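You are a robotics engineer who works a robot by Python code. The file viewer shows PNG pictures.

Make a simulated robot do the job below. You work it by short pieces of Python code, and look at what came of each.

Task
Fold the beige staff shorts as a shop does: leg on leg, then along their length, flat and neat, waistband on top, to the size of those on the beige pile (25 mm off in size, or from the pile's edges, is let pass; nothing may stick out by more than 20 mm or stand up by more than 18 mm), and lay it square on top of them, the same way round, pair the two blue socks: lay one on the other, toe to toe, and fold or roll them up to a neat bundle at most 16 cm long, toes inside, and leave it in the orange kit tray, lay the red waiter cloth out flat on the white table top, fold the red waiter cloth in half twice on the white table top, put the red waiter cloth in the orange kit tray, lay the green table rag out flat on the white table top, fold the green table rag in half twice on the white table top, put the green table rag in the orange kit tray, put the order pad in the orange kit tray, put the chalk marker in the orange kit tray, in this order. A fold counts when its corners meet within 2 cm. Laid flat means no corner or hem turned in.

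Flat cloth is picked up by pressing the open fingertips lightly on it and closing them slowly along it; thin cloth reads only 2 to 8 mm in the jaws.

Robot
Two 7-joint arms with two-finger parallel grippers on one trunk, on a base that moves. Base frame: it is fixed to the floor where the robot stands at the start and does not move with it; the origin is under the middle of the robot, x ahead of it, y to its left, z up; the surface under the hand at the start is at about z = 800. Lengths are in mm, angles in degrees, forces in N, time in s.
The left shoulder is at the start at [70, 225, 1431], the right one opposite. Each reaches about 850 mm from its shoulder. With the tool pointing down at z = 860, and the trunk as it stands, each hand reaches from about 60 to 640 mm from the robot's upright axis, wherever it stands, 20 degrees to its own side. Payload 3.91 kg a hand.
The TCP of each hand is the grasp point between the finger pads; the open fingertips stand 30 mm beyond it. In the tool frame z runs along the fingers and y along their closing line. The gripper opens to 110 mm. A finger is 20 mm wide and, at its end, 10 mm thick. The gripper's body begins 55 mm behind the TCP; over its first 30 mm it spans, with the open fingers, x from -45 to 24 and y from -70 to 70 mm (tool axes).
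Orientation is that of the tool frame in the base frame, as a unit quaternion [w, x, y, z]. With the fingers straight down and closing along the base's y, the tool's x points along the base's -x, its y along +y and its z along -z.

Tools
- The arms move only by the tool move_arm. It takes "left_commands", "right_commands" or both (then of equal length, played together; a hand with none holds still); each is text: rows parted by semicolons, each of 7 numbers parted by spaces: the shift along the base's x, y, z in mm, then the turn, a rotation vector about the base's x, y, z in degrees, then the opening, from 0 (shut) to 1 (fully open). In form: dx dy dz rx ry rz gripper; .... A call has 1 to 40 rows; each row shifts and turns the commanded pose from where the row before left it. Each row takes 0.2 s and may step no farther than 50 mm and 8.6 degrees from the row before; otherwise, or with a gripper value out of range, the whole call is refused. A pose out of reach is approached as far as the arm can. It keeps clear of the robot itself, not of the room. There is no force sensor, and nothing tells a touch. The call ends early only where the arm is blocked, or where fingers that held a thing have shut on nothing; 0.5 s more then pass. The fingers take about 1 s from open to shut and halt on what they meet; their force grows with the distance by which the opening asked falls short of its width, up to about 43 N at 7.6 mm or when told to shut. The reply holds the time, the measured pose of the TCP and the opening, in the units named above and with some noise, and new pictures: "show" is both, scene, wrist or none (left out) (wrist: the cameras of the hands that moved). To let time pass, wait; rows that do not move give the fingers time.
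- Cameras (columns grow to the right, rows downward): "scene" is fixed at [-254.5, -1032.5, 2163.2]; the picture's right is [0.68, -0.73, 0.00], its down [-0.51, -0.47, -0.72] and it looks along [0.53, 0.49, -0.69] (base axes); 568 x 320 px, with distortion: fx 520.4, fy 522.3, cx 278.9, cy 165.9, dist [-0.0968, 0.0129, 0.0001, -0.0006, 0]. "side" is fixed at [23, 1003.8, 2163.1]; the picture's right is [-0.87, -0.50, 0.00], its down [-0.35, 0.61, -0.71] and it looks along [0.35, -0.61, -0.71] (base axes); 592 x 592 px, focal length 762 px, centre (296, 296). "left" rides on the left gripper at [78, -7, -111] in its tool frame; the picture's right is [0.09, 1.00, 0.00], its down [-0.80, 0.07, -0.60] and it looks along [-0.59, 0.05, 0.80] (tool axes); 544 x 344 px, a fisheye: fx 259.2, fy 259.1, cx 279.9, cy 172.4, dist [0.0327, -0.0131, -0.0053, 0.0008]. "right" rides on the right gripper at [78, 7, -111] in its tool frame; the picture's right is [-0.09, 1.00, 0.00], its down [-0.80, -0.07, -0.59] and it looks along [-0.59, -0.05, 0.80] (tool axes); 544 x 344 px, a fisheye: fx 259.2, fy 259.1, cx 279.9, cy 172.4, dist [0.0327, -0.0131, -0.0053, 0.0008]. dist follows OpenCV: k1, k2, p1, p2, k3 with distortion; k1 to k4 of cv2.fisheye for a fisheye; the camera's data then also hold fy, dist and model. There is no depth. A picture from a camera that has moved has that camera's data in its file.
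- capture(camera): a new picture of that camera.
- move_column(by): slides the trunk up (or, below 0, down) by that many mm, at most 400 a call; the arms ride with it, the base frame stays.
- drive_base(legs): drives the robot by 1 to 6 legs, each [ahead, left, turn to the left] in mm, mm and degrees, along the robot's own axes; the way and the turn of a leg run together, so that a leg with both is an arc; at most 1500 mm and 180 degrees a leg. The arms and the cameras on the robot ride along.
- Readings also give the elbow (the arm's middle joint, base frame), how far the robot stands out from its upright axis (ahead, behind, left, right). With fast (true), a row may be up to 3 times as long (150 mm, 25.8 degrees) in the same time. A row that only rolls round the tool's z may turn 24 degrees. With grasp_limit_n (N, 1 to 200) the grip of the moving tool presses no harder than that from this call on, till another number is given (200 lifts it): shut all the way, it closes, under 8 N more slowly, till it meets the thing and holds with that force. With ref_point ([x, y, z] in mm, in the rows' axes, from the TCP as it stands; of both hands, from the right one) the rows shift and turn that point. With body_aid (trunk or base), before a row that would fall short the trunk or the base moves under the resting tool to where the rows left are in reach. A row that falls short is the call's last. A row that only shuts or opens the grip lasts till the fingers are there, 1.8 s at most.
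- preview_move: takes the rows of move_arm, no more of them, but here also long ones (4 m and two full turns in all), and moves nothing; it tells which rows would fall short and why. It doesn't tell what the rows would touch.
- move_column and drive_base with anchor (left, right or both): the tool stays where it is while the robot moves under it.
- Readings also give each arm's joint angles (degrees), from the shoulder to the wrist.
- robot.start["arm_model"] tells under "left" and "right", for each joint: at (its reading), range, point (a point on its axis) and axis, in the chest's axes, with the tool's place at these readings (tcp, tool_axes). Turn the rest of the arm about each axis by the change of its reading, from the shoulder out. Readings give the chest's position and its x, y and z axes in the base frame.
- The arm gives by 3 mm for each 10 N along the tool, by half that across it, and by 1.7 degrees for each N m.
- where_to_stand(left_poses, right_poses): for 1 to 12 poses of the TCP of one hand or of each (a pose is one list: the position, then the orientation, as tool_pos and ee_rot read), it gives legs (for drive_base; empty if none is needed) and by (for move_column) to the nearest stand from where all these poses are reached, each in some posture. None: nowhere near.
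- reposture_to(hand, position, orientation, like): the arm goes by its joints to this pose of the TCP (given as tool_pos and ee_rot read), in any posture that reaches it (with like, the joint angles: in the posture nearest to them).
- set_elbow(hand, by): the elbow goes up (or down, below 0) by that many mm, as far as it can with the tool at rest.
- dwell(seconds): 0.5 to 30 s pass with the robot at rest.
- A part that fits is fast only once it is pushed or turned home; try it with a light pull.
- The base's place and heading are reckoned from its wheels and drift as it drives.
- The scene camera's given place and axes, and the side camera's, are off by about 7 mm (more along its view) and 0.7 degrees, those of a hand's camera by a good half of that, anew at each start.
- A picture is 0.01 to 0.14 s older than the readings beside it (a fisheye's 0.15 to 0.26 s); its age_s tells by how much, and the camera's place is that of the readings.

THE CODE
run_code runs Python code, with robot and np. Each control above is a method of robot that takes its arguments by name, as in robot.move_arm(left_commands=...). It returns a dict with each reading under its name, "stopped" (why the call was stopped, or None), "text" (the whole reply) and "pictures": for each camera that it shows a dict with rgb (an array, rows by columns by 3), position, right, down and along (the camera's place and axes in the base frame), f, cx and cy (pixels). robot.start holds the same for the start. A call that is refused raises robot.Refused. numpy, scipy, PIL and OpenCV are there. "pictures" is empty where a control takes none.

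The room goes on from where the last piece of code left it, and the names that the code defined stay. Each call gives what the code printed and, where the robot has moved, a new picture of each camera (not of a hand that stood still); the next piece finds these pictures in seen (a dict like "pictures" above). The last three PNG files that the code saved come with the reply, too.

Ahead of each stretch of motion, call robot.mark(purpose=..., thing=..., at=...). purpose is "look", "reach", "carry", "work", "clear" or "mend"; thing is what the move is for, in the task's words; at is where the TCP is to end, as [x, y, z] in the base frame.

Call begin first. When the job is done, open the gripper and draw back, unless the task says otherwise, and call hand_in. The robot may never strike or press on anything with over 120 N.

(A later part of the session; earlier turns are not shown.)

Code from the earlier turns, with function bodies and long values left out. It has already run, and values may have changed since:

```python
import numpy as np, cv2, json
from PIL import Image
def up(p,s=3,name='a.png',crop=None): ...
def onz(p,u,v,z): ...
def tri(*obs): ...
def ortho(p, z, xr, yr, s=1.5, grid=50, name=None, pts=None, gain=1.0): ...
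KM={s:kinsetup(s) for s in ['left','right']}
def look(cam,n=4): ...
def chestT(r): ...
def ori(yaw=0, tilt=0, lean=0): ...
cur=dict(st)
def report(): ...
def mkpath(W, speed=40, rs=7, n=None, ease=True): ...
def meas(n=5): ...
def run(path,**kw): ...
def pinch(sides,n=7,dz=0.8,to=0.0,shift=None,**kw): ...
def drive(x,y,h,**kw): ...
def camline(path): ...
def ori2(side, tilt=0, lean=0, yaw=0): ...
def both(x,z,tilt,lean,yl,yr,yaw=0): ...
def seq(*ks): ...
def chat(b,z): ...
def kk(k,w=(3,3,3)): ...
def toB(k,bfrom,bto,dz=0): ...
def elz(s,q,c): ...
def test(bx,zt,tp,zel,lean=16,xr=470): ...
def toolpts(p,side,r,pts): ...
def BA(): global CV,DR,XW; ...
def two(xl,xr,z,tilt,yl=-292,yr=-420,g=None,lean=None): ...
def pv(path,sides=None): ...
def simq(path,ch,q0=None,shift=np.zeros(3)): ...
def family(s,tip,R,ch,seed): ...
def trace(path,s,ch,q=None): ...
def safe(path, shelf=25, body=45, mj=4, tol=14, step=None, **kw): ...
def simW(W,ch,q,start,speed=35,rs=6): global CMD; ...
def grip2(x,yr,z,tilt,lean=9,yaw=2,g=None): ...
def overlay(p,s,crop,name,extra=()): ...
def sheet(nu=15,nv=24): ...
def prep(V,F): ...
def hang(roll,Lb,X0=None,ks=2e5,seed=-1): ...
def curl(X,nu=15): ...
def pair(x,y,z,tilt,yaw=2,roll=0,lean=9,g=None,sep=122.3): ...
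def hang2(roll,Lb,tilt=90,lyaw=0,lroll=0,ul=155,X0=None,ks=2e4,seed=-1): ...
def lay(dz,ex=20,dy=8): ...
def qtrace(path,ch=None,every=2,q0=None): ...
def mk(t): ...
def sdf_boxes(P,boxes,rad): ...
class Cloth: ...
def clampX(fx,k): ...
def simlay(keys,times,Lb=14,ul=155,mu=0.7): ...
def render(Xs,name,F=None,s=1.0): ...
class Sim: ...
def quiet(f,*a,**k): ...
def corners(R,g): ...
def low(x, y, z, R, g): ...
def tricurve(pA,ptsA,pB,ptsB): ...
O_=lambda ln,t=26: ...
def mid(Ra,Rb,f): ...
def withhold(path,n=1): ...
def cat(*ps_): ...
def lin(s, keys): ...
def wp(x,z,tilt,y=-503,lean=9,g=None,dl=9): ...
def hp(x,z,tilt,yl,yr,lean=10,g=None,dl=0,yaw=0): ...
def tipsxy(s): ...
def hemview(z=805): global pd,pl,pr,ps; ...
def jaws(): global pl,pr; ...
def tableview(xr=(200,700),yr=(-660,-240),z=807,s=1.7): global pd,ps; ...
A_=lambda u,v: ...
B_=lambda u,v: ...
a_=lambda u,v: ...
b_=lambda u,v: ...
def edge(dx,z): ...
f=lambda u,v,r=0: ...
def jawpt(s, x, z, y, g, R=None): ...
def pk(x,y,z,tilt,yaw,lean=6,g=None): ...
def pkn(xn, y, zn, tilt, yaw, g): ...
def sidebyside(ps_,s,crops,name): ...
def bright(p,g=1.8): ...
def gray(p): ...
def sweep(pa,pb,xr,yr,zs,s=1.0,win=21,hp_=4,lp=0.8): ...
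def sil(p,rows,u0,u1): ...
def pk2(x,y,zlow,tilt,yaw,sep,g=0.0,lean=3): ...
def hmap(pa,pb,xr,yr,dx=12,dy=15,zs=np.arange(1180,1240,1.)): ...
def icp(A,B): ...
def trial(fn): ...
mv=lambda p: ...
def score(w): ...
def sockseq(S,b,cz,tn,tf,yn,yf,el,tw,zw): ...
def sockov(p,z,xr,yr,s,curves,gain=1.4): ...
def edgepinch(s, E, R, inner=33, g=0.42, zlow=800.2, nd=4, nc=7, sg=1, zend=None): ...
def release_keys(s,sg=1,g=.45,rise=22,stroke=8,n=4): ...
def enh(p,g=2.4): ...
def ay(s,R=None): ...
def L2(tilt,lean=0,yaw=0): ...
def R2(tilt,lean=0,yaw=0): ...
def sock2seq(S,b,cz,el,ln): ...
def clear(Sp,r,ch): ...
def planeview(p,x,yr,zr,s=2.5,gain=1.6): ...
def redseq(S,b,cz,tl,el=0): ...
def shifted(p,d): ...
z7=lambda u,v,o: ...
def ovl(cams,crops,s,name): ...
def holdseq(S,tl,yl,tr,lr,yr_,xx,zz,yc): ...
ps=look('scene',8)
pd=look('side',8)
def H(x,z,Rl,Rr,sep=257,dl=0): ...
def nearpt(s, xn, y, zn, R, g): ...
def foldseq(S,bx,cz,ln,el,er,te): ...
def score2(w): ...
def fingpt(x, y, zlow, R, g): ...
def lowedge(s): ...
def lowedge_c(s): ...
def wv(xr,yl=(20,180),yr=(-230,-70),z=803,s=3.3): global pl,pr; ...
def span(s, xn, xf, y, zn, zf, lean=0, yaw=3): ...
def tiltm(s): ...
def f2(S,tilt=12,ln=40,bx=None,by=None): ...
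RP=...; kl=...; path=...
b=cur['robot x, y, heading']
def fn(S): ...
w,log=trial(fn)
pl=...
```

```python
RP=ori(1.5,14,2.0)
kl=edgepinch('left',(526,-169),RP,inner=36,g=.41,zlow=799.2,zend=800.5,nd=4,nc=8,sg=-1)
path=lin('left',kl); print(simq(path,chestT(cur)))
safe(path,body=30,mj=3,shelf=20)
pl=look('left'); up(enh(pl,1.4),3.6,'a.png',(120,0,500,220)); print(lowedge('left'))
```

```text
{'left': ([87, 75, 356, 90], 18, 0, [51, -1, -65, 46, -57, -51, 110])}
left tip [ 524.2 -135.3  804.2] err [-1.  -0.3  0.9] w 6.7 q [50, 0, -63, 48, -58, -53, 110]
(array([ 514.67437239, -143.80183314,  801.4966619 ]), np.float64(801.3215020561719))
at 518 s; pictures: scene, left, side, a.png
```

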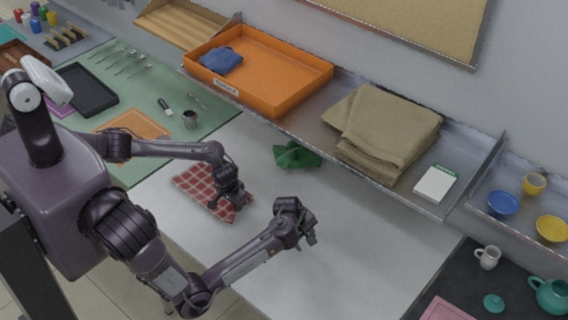

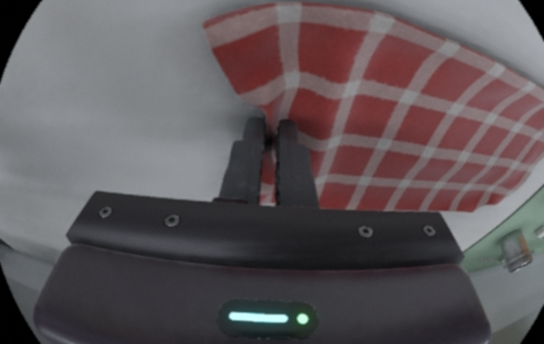

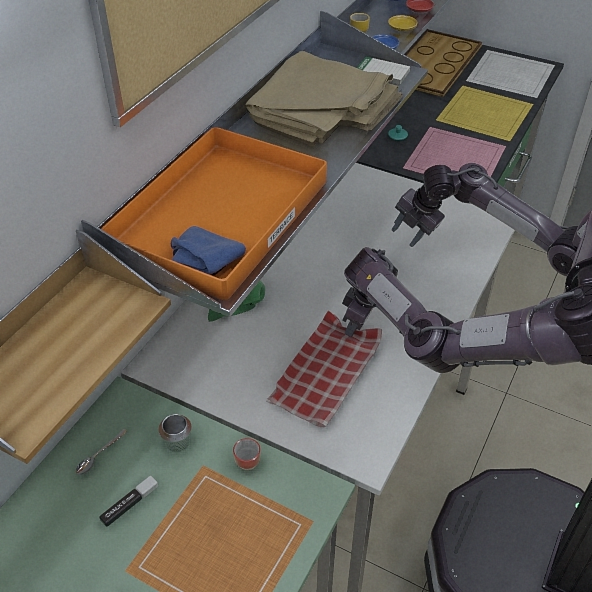

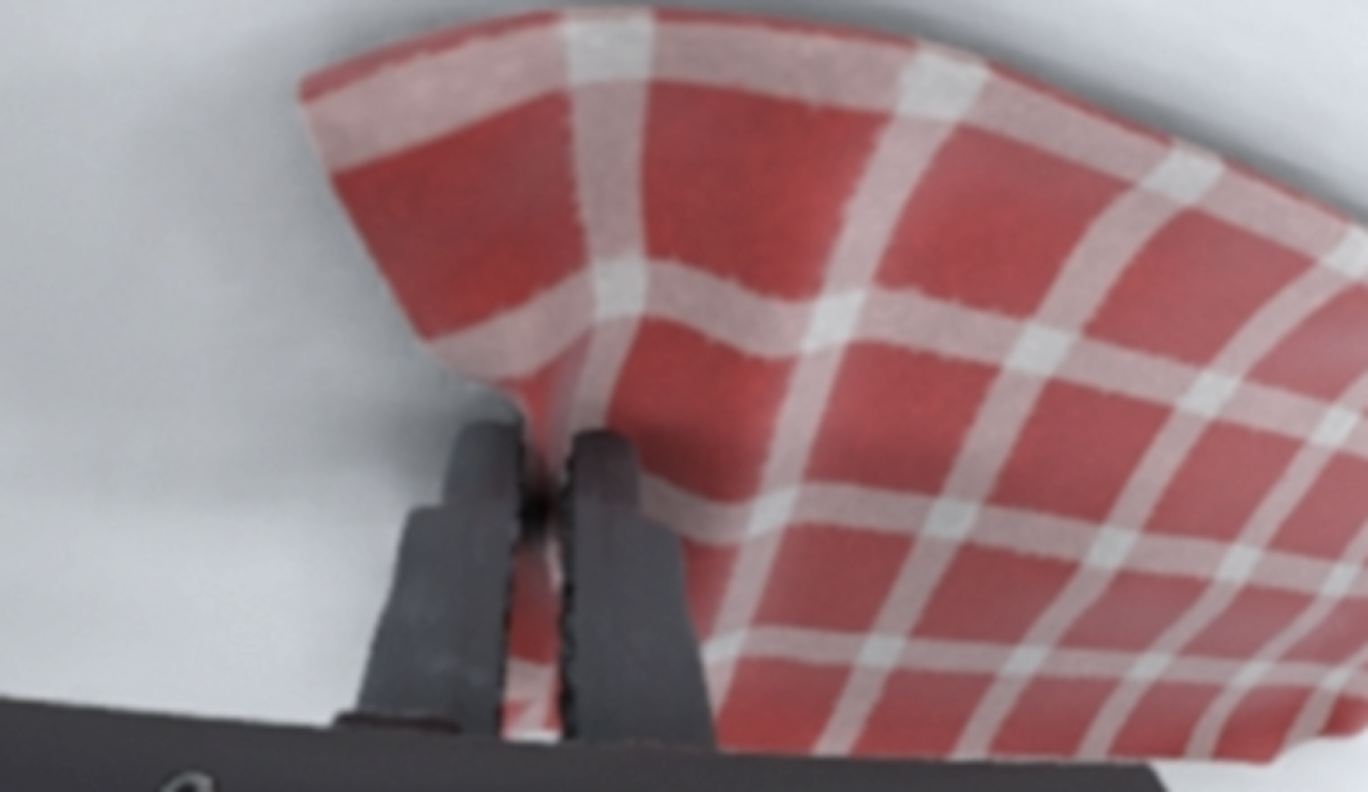

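```python
W={'left':[((525,-122,842),ori(1.5,15,0),0),((525,-75,886),ori(1,17,-9),0),((525,-18,902),ori(.5,18,-24),0),((525,35,886),ori(0,17,-39),0),((525,70,858),ori(0,15,-47),0)]}
path=mkpath(W,speed=22); print(len(path['left'][0]),simq(path,chestT(cur)))
robot.mark(purpose='work',thing='red waiter cloth, second fold',at=[518,118,838])
safe(path,body=30,mj=3,shelf=20)
pl=look('left'); up(enh(pl,1.4),2.6,'a.png'); tableview((400,660),(-120,220),803,2.2)
sidebyside([enh(ps,1.3),enh(pd,1.3)],7,[(150,140,260,240),(255,330,365,430)],'c.png')
```

```text
14 {'left': ([78, 62, 357, 99], 13, 0, [33, 38, -35, 60, -64, 7, 88])}
left tip [524.6  70.  858.1] err [-0.4  0.   0.1] w 6.1 q [32, 39, -34, 62, -64, 6, 89]
at 522 s; pictures: scene, left, side, a.png, b.png, c.png
```

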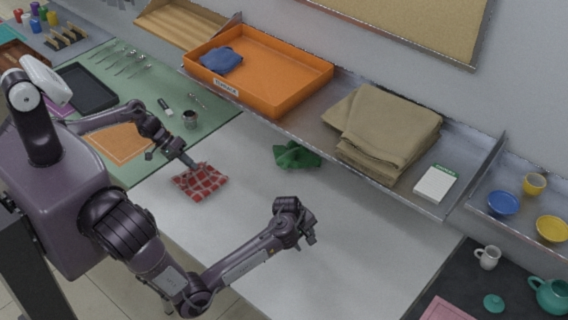

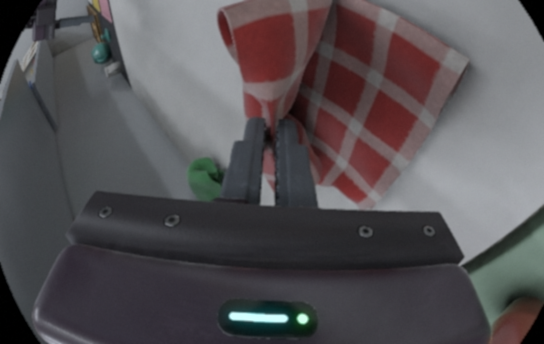

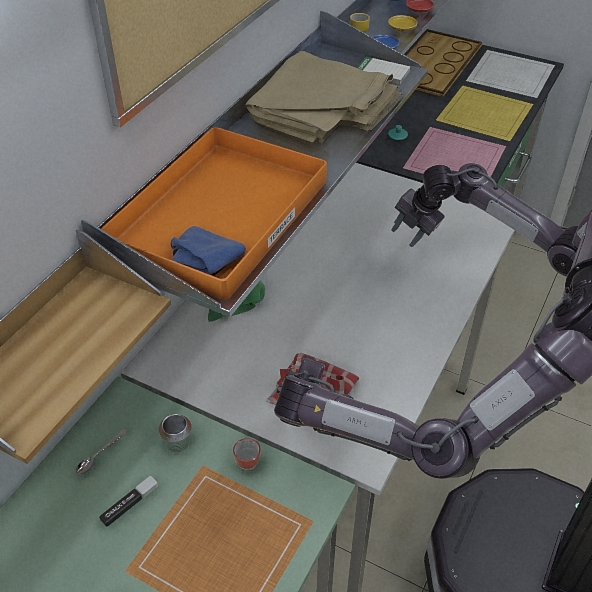

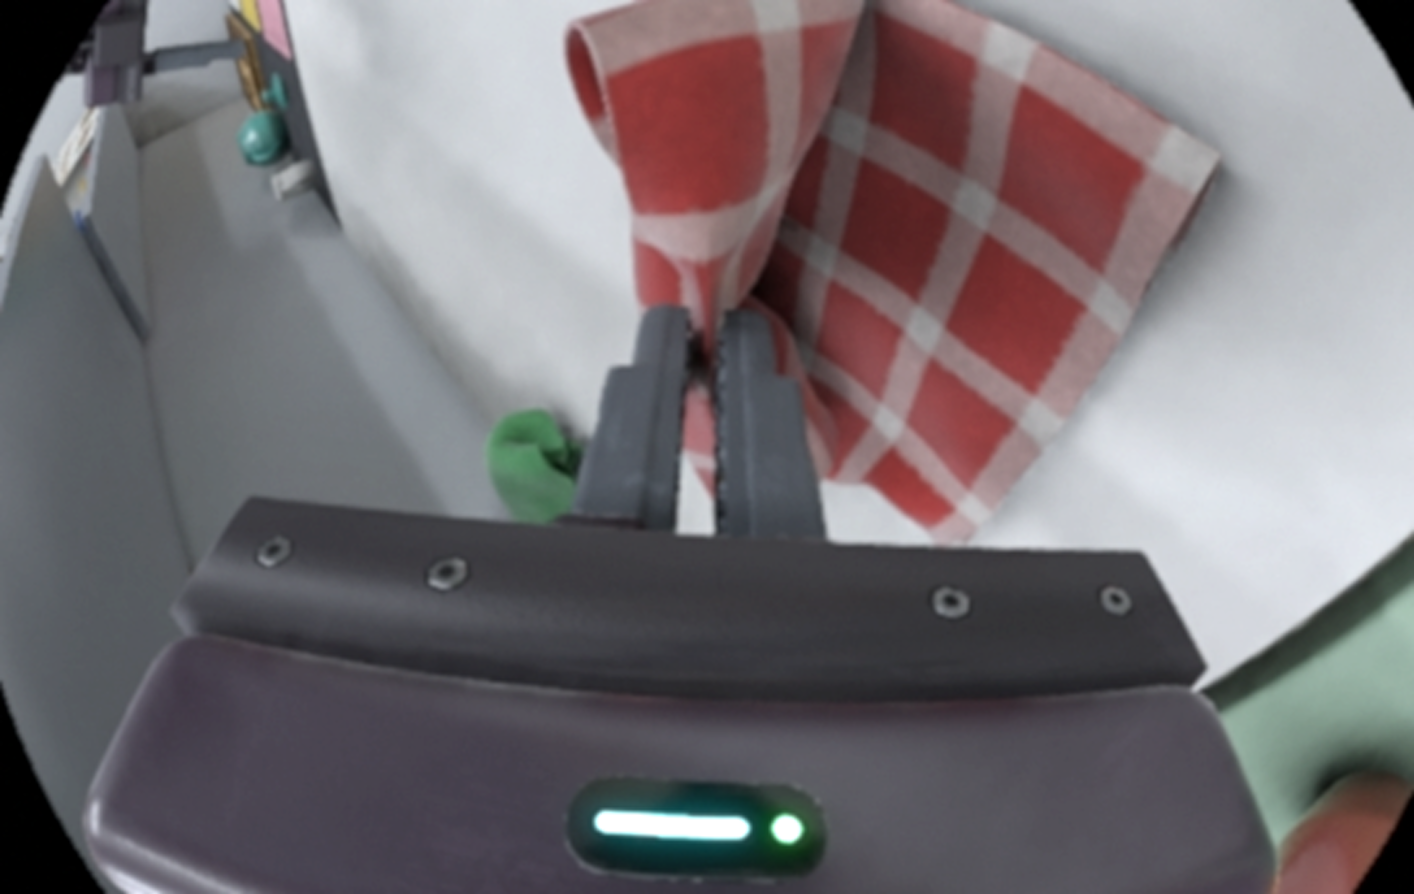

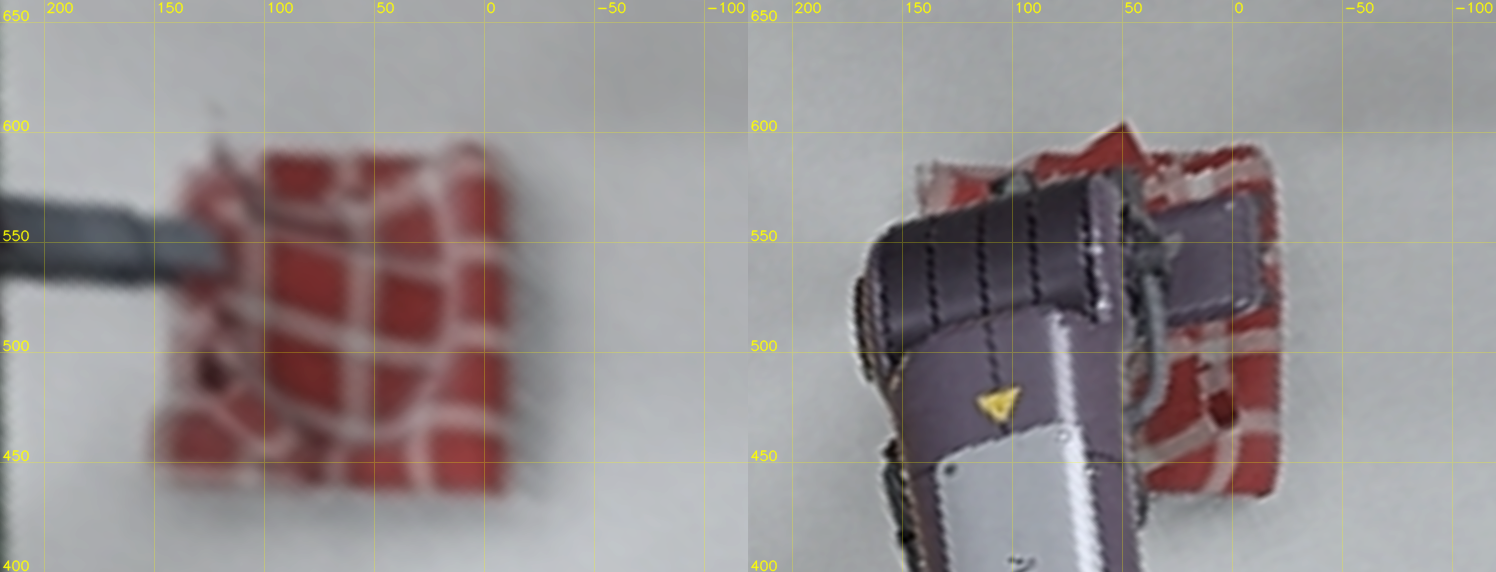

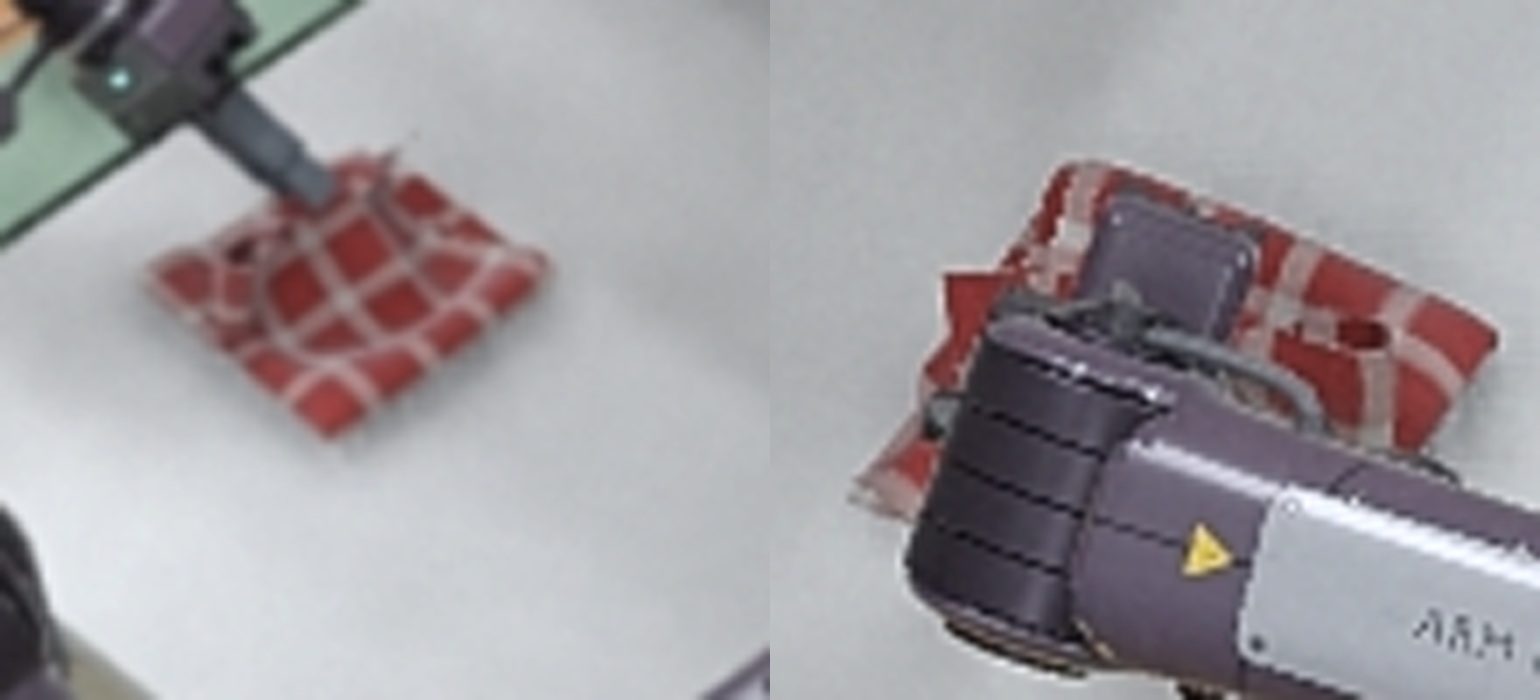

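```python
print(tri((ps,185,175.7),(pd,339.3,377.6)),tri((ps,209.3,159.3),(pd,280,369)))
print('left edge',onz(pl,1220/2.6,155/2.6,808),onz(pl,1065/2.6,425/2.6,803),onz(pl,965/2.6,542/2.6,803))
W={'left':[((525,85,842),ori(0,14,-50),0),((525,94,826),ori(0,13,-51),0)]}
path=mkpath(W,speed=12); print(len(path['left'][0]),simq(path,chestT(cur)))
safe(path,body=30,mj=3,shelf=20)
pl=look('left'); up(enh(pl,1.4),2.6,'a.png'); tableview((400,660),(-120,220),803,2.2)
sidebyside([enh(ps,1.3),enh(pd,1.3)],7,[(150,140,260,240),(255,330,365,430)],'c.png')
```

```text
(array([450.8,  57.8, 876. ]), [1.4, 1.4]) (array([582.7,  81.2, 847.5]), [1.2, 1.2])
left edge [452.73908399 138.92321255 808.        ] [528.68044183 138.67735318 803.        ] [589.00645776 134.07530808 803.        ]
5 {'left': ([132, 23, 356, 99], 16, 0, [41, 33, -41, 38, -68, 18, 76])}
left tip [524.1  93.6 826. ] err [-1.1 -0.5  0.1] w 4.6 q [39, 35, -39, 43, -67, 16, 78]
at 524 s; pictures: scene, left, side, a.png, b.png, c.png
```

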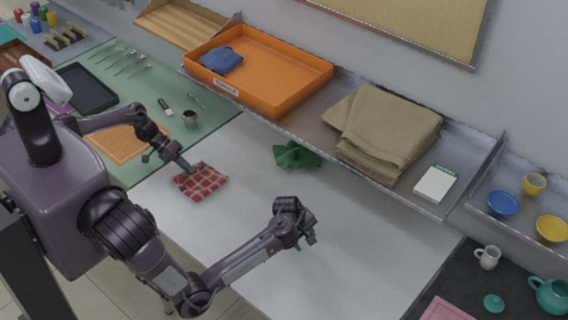

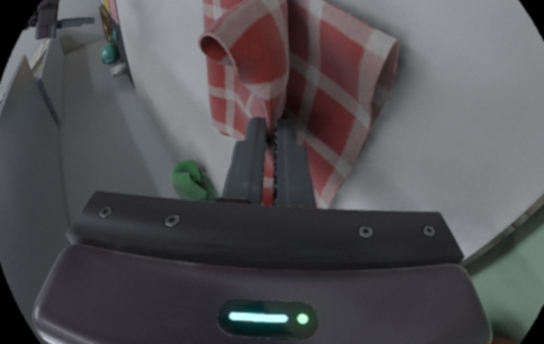

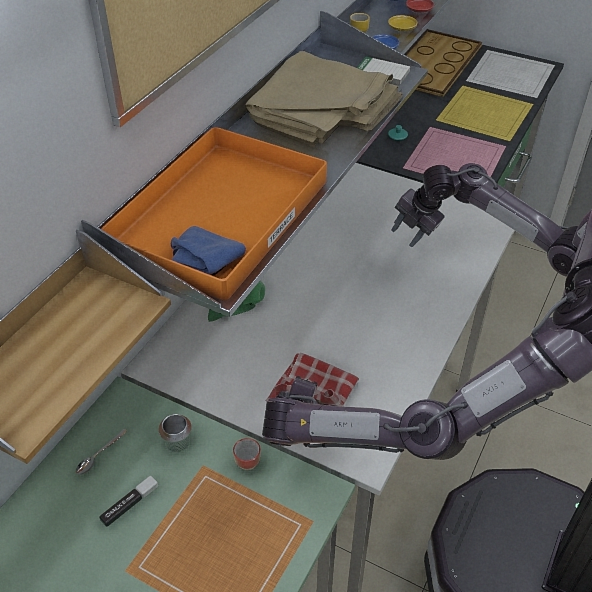

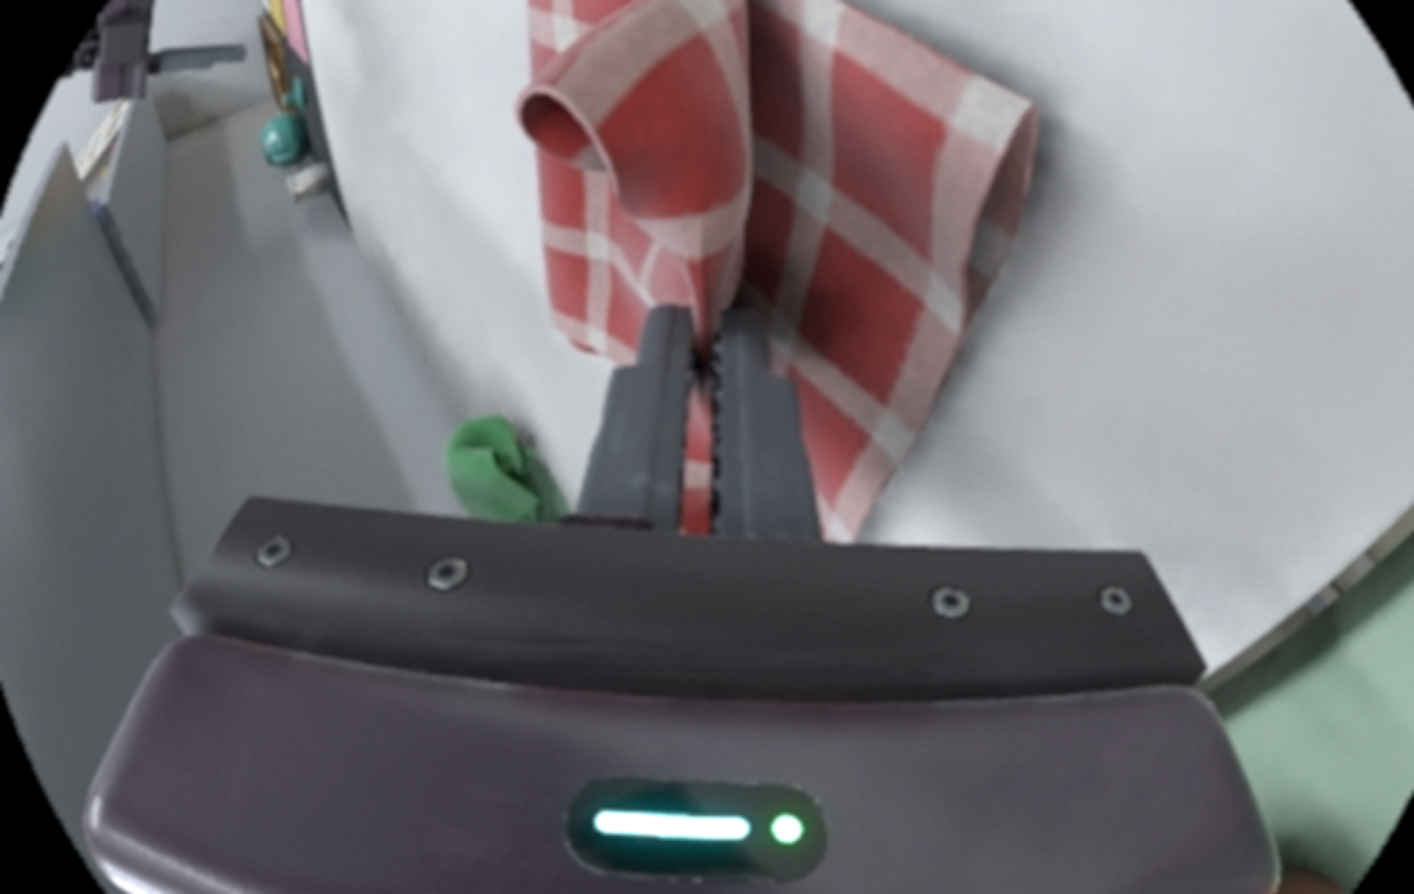

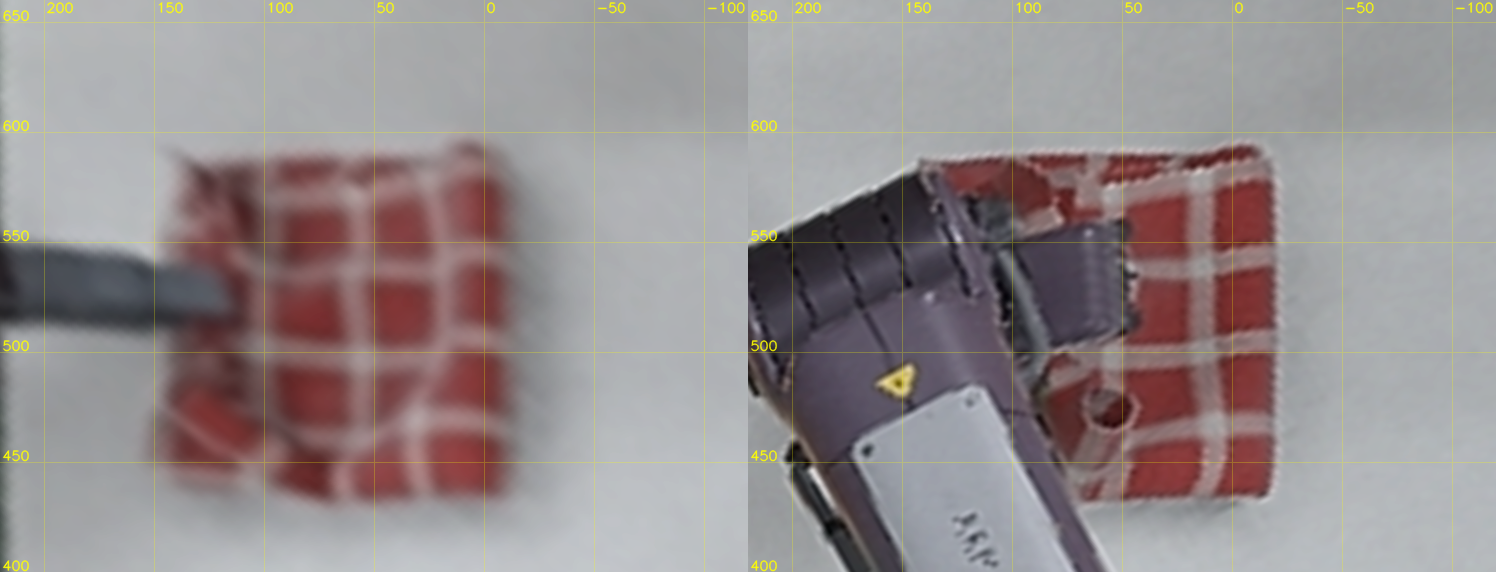

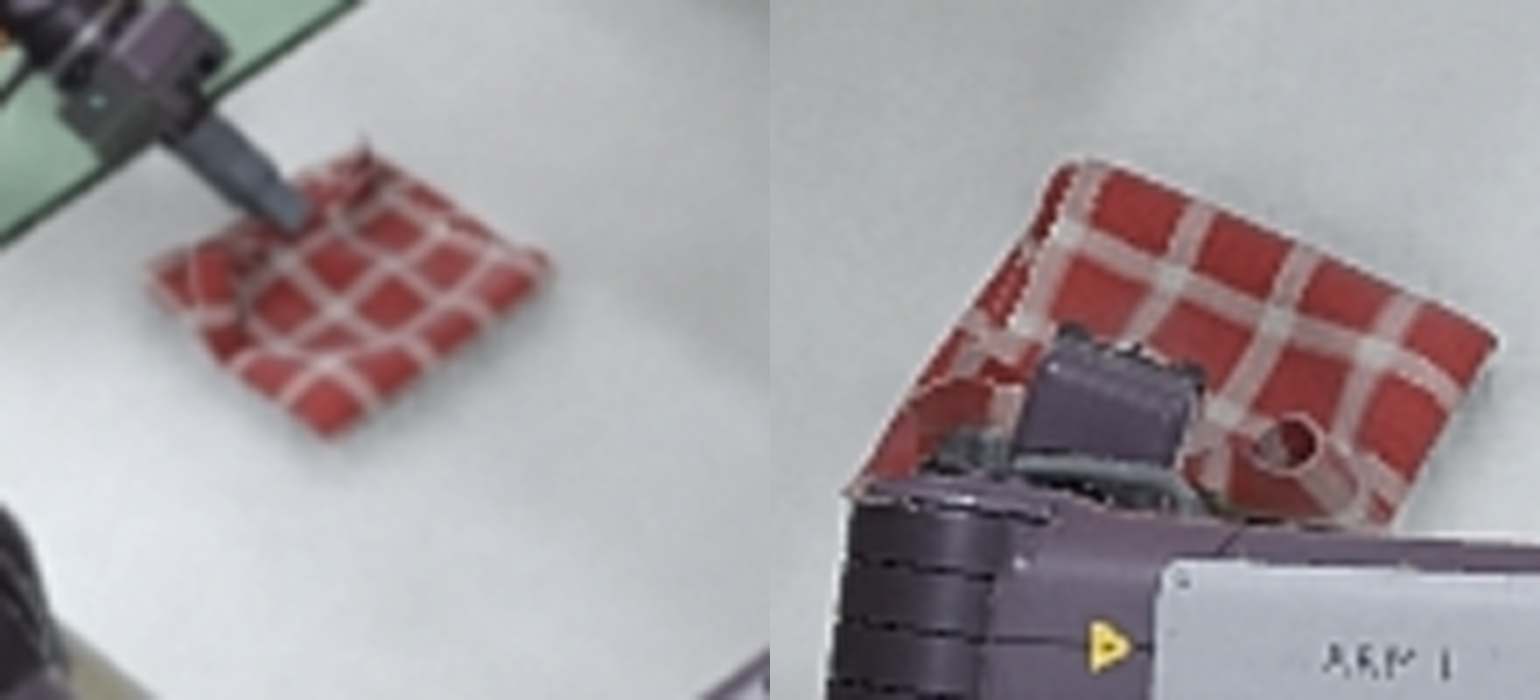

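```python
W={'left':[((525.5,86,856),ori(0,14,-50),0),((526,98,864),ori(0,14,-50),0),((526,105,846),ori(0,13,-51),0),((526,108,827),ori(0,13,-51),0)]}
path=mkpath(W,speed=13); print(len(path['left'][0]),simq(path,chestT(cur)))
safe(path,body=30,mj=3,shelf=20)
pl=look('left'); up(enh(pl,1.4),2.6,'a.png'); tableview((400,660),(-120,220),808,2.2)
Image.fromarray(ortho(pl,806,(400,640),(-50,180),3.5,25,gain=1.2)).save('c.png')
```

```text
8 {'left': ([133, 24, 355, 99], 14, 0, [44, 33, -43, 34, -69, 20, 74])}
left tip [525.6 107.5 827.5] err [-0.6 -0.6  0.5] w 4.6 q [41, 35, -40, 39, -69, 18, 76]
at 526 s; pictures: scene, left, side, a.png, b.png, c.png
```

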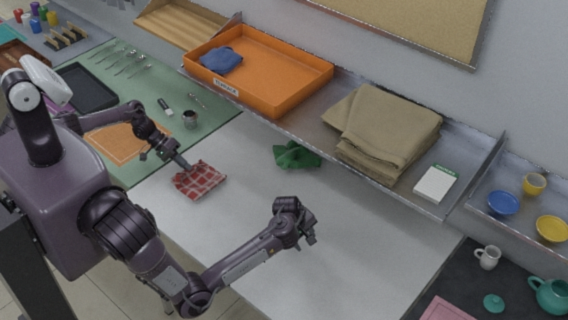

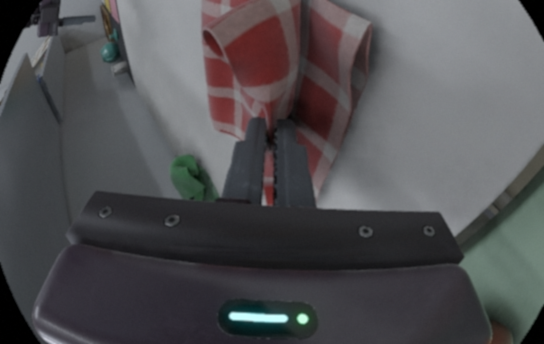

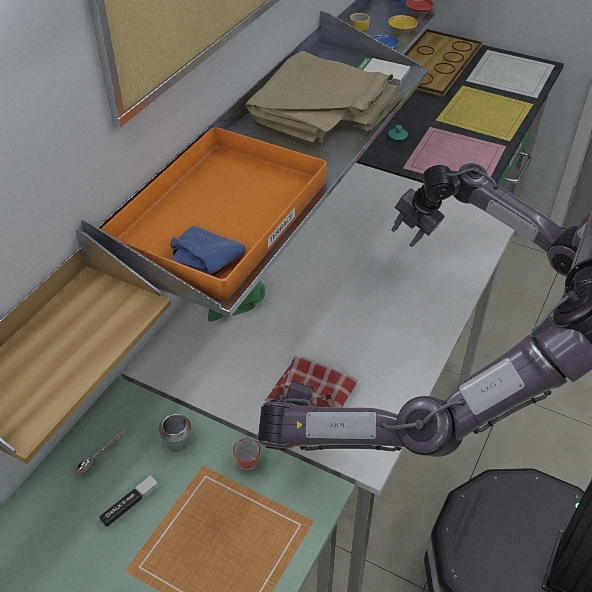

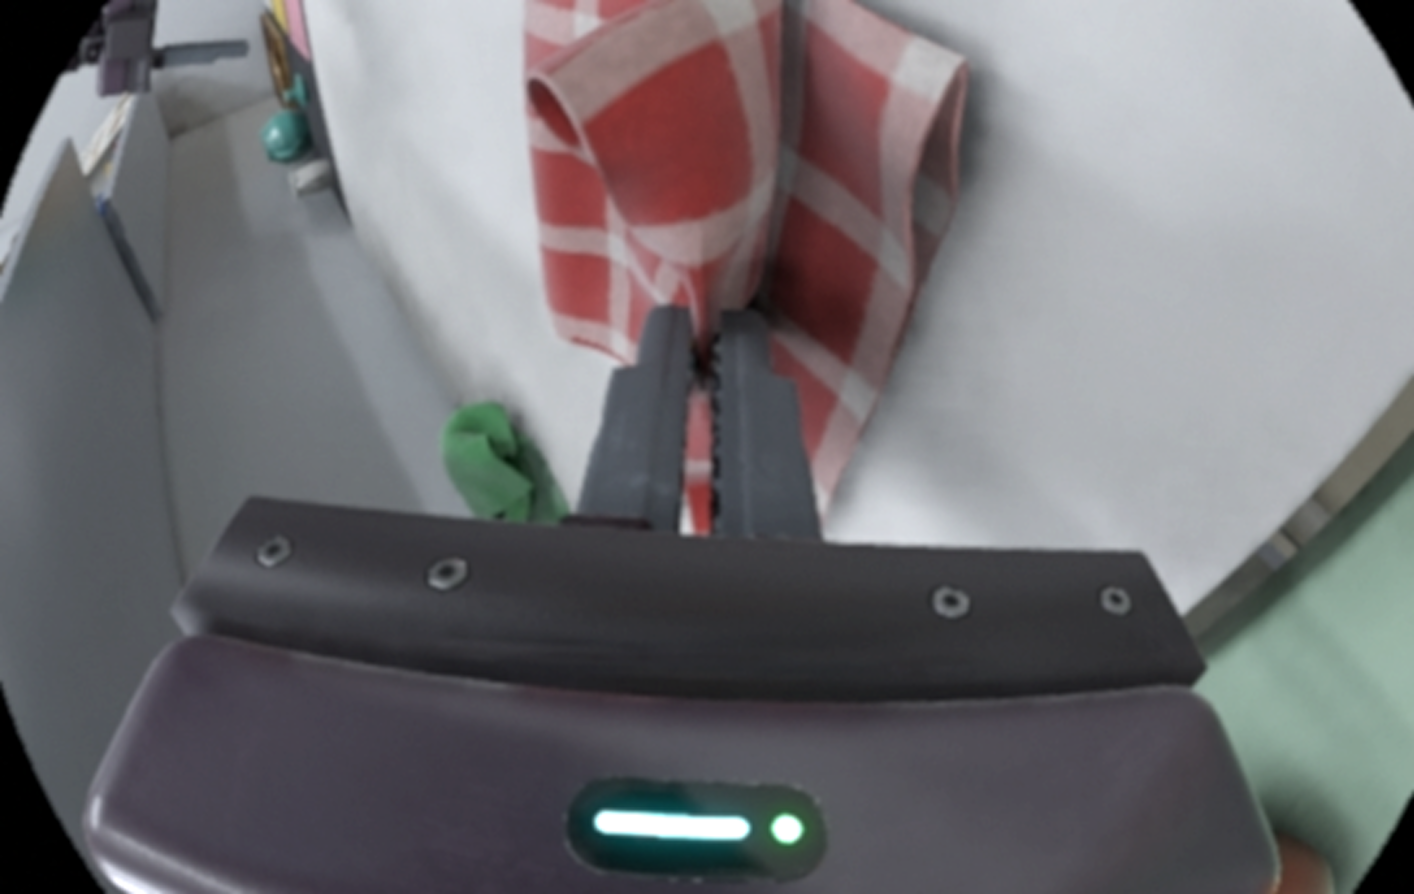

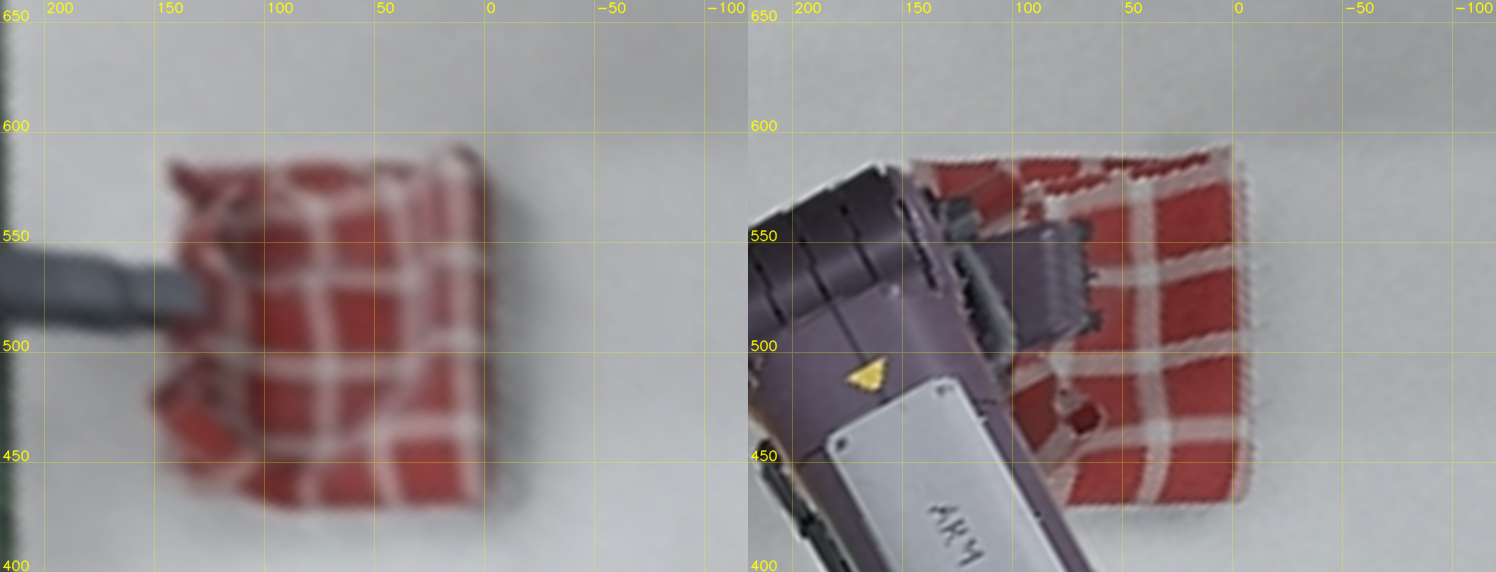

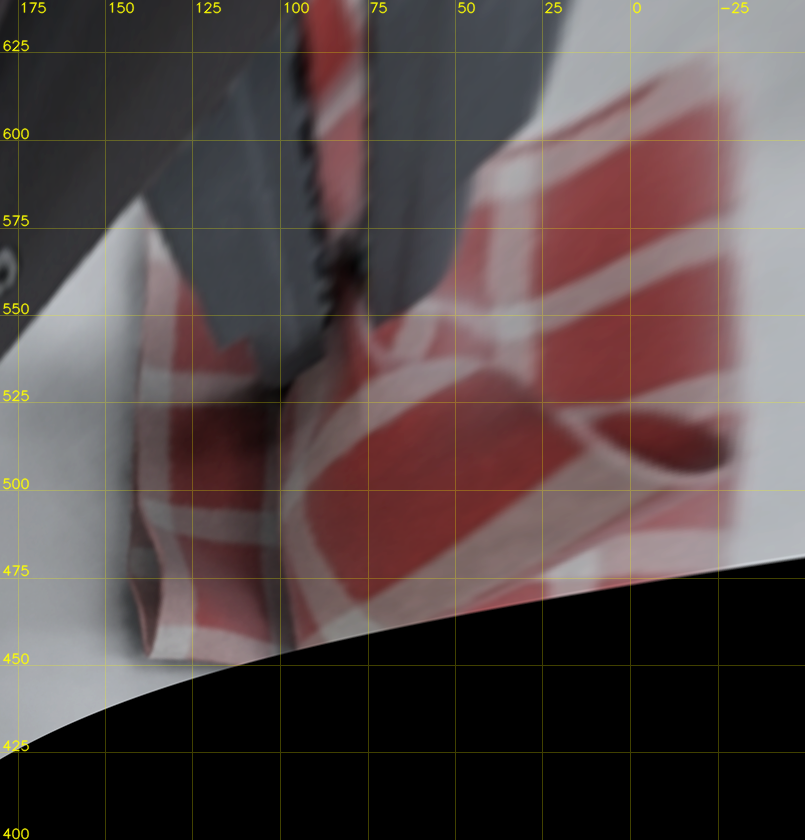

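```python
def lowfing(x,y,z,R,g):
    # (x,y,z): inner tip of the finger on the +y side (closing along y)
    a=R[:,1]*np.sign(R[1,1]); return (np.array([x,y,z])-a*55*g,R,g)
R_=ori(0,13,-51)
kl=[((529,107,822),R_,0,2),lowfing(530,108,820,R_,.33)+(5,),(None,None,None,1)]
path=lin('left',kl); print(simq(path,chestT(cur)))
robot.mark(purpose='clear',thing='red waiter cloth, second fold',at=[520,160,870])
safe(path,body=30,mj=3,shelf=20)
pl=look('left'); up(enh(pl,1.4),2.6,'a.png'); tableview((400,660),(-120,220),808,2.2)
```

```text
{'left': ([138, 19, 351, 99], 14, 0, [43, 33, -41, 38, -69, 17, 76])}
left tip [529.8  96.1 834.2] err [-0.2 -0.5  0.2] w 36.1 q [41, 34, -40, 40, -69, 17, 77]
at 528 s; pictures: scene, left, side, a.png, b.png
```

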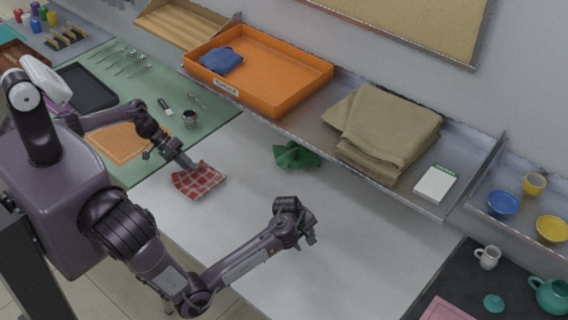

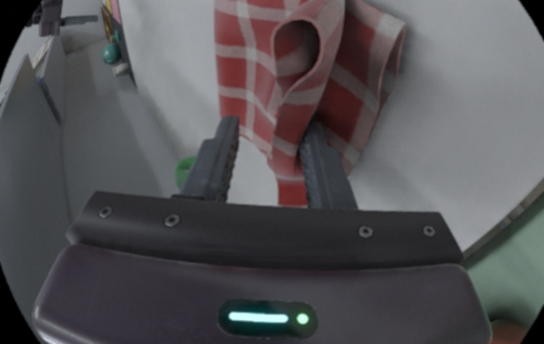

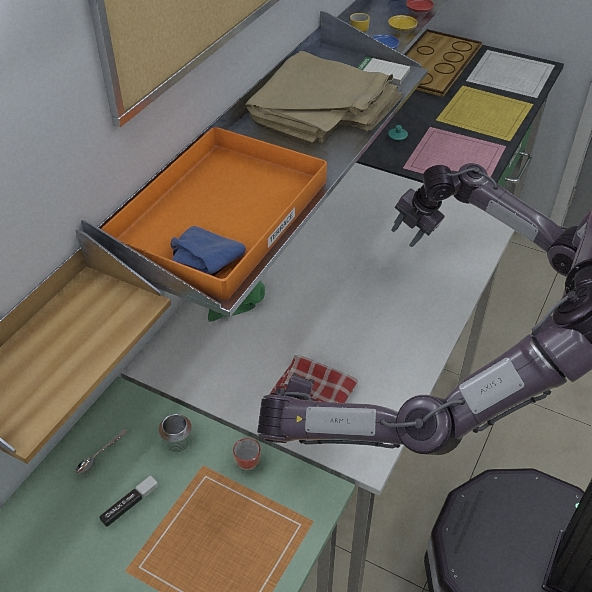

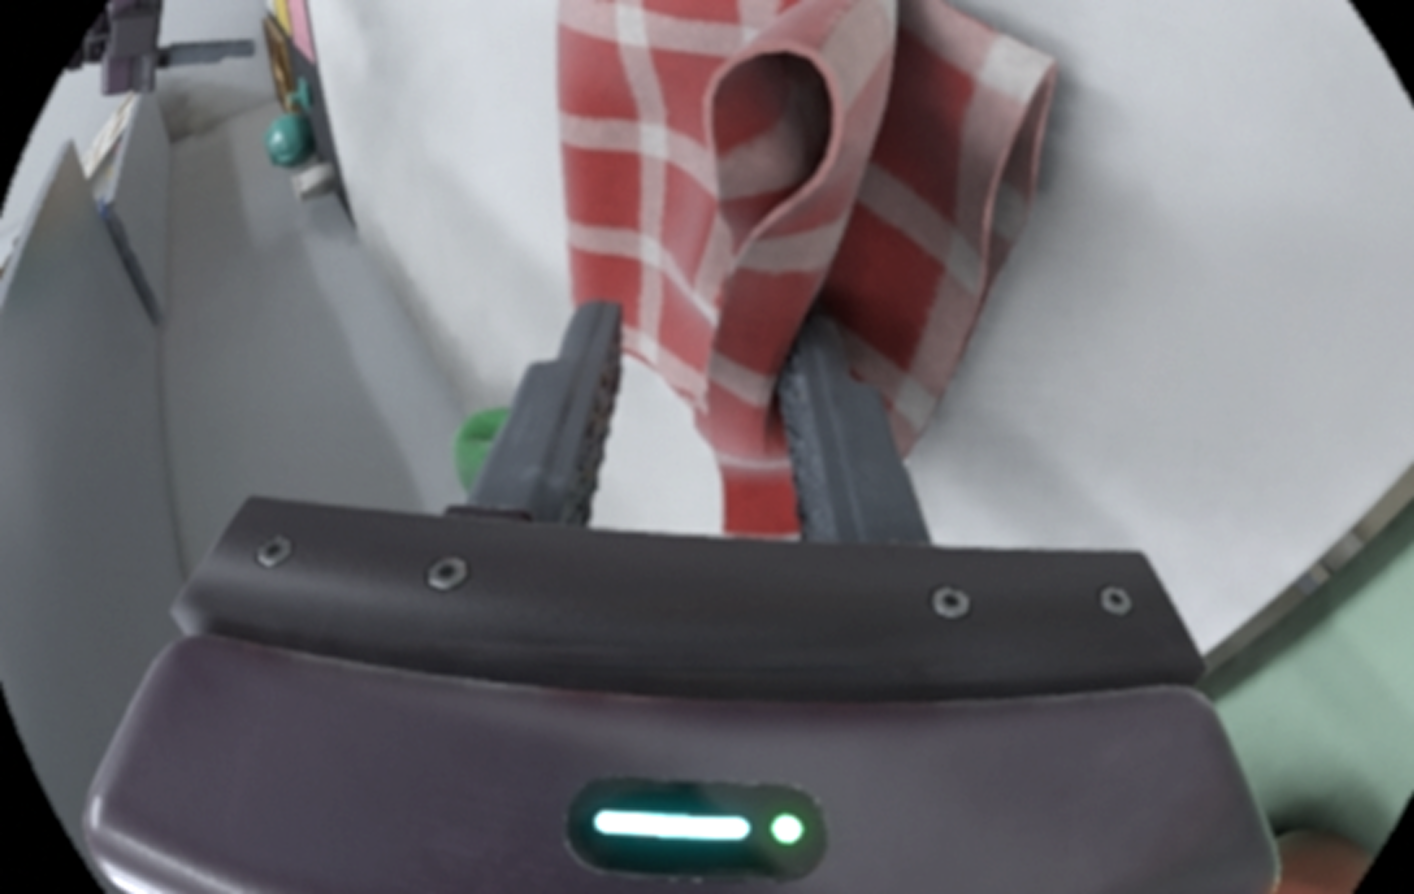

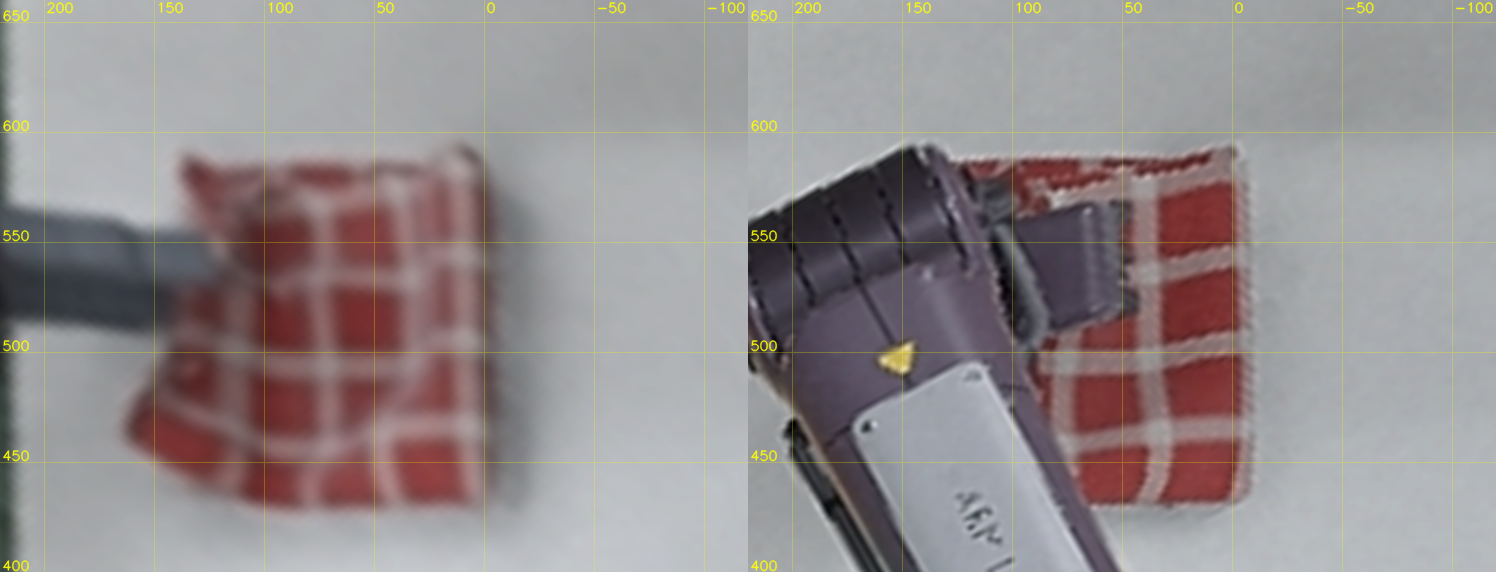

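```python
W={'left':[lowfing(530,126,818,ori(0,13,-46),.33),lowfing(530,146,815,ori(0,13,-34),.33),lowfing(530,166,813,ori(0,13,-17),.33)]}
path=mkpath(W,speed=14,rs=5); print(len(path['left'][0]),simq(path,chestT(cur)))
# clearance of the hand's lower corner to the red cup
cup=np.array([564,285]); 
print(min(np.linalg.norm((P+R@np.array([x,70,z]))[:2]-cup)-30 for P,R,g in zip(*path['left']) for x in(-45,24) for z in(-55,-85) if (P+R@np.array([x,70,z]))[2]<875))
safe(path,body=30,mj=3,shelf=20)
pl=look('left'); up(enh(pl,1.4),2.6,'a.png'); tableview((400,660),(-120,220),808,2.2)
```

```text
9 {'left': ([102, 34, 351, 99], 15, 0, [40, 41, -46, 63, -63, -17, 89])}
7.401019581317435
left tip [529.6 148.1 819.2] err [-0.5 -0.6  0.8] w 36.1 q [40, 42, -47, 65, -62, -17, 91]
at 531 s; pictures: scene, left, side, a.png, b.png
```

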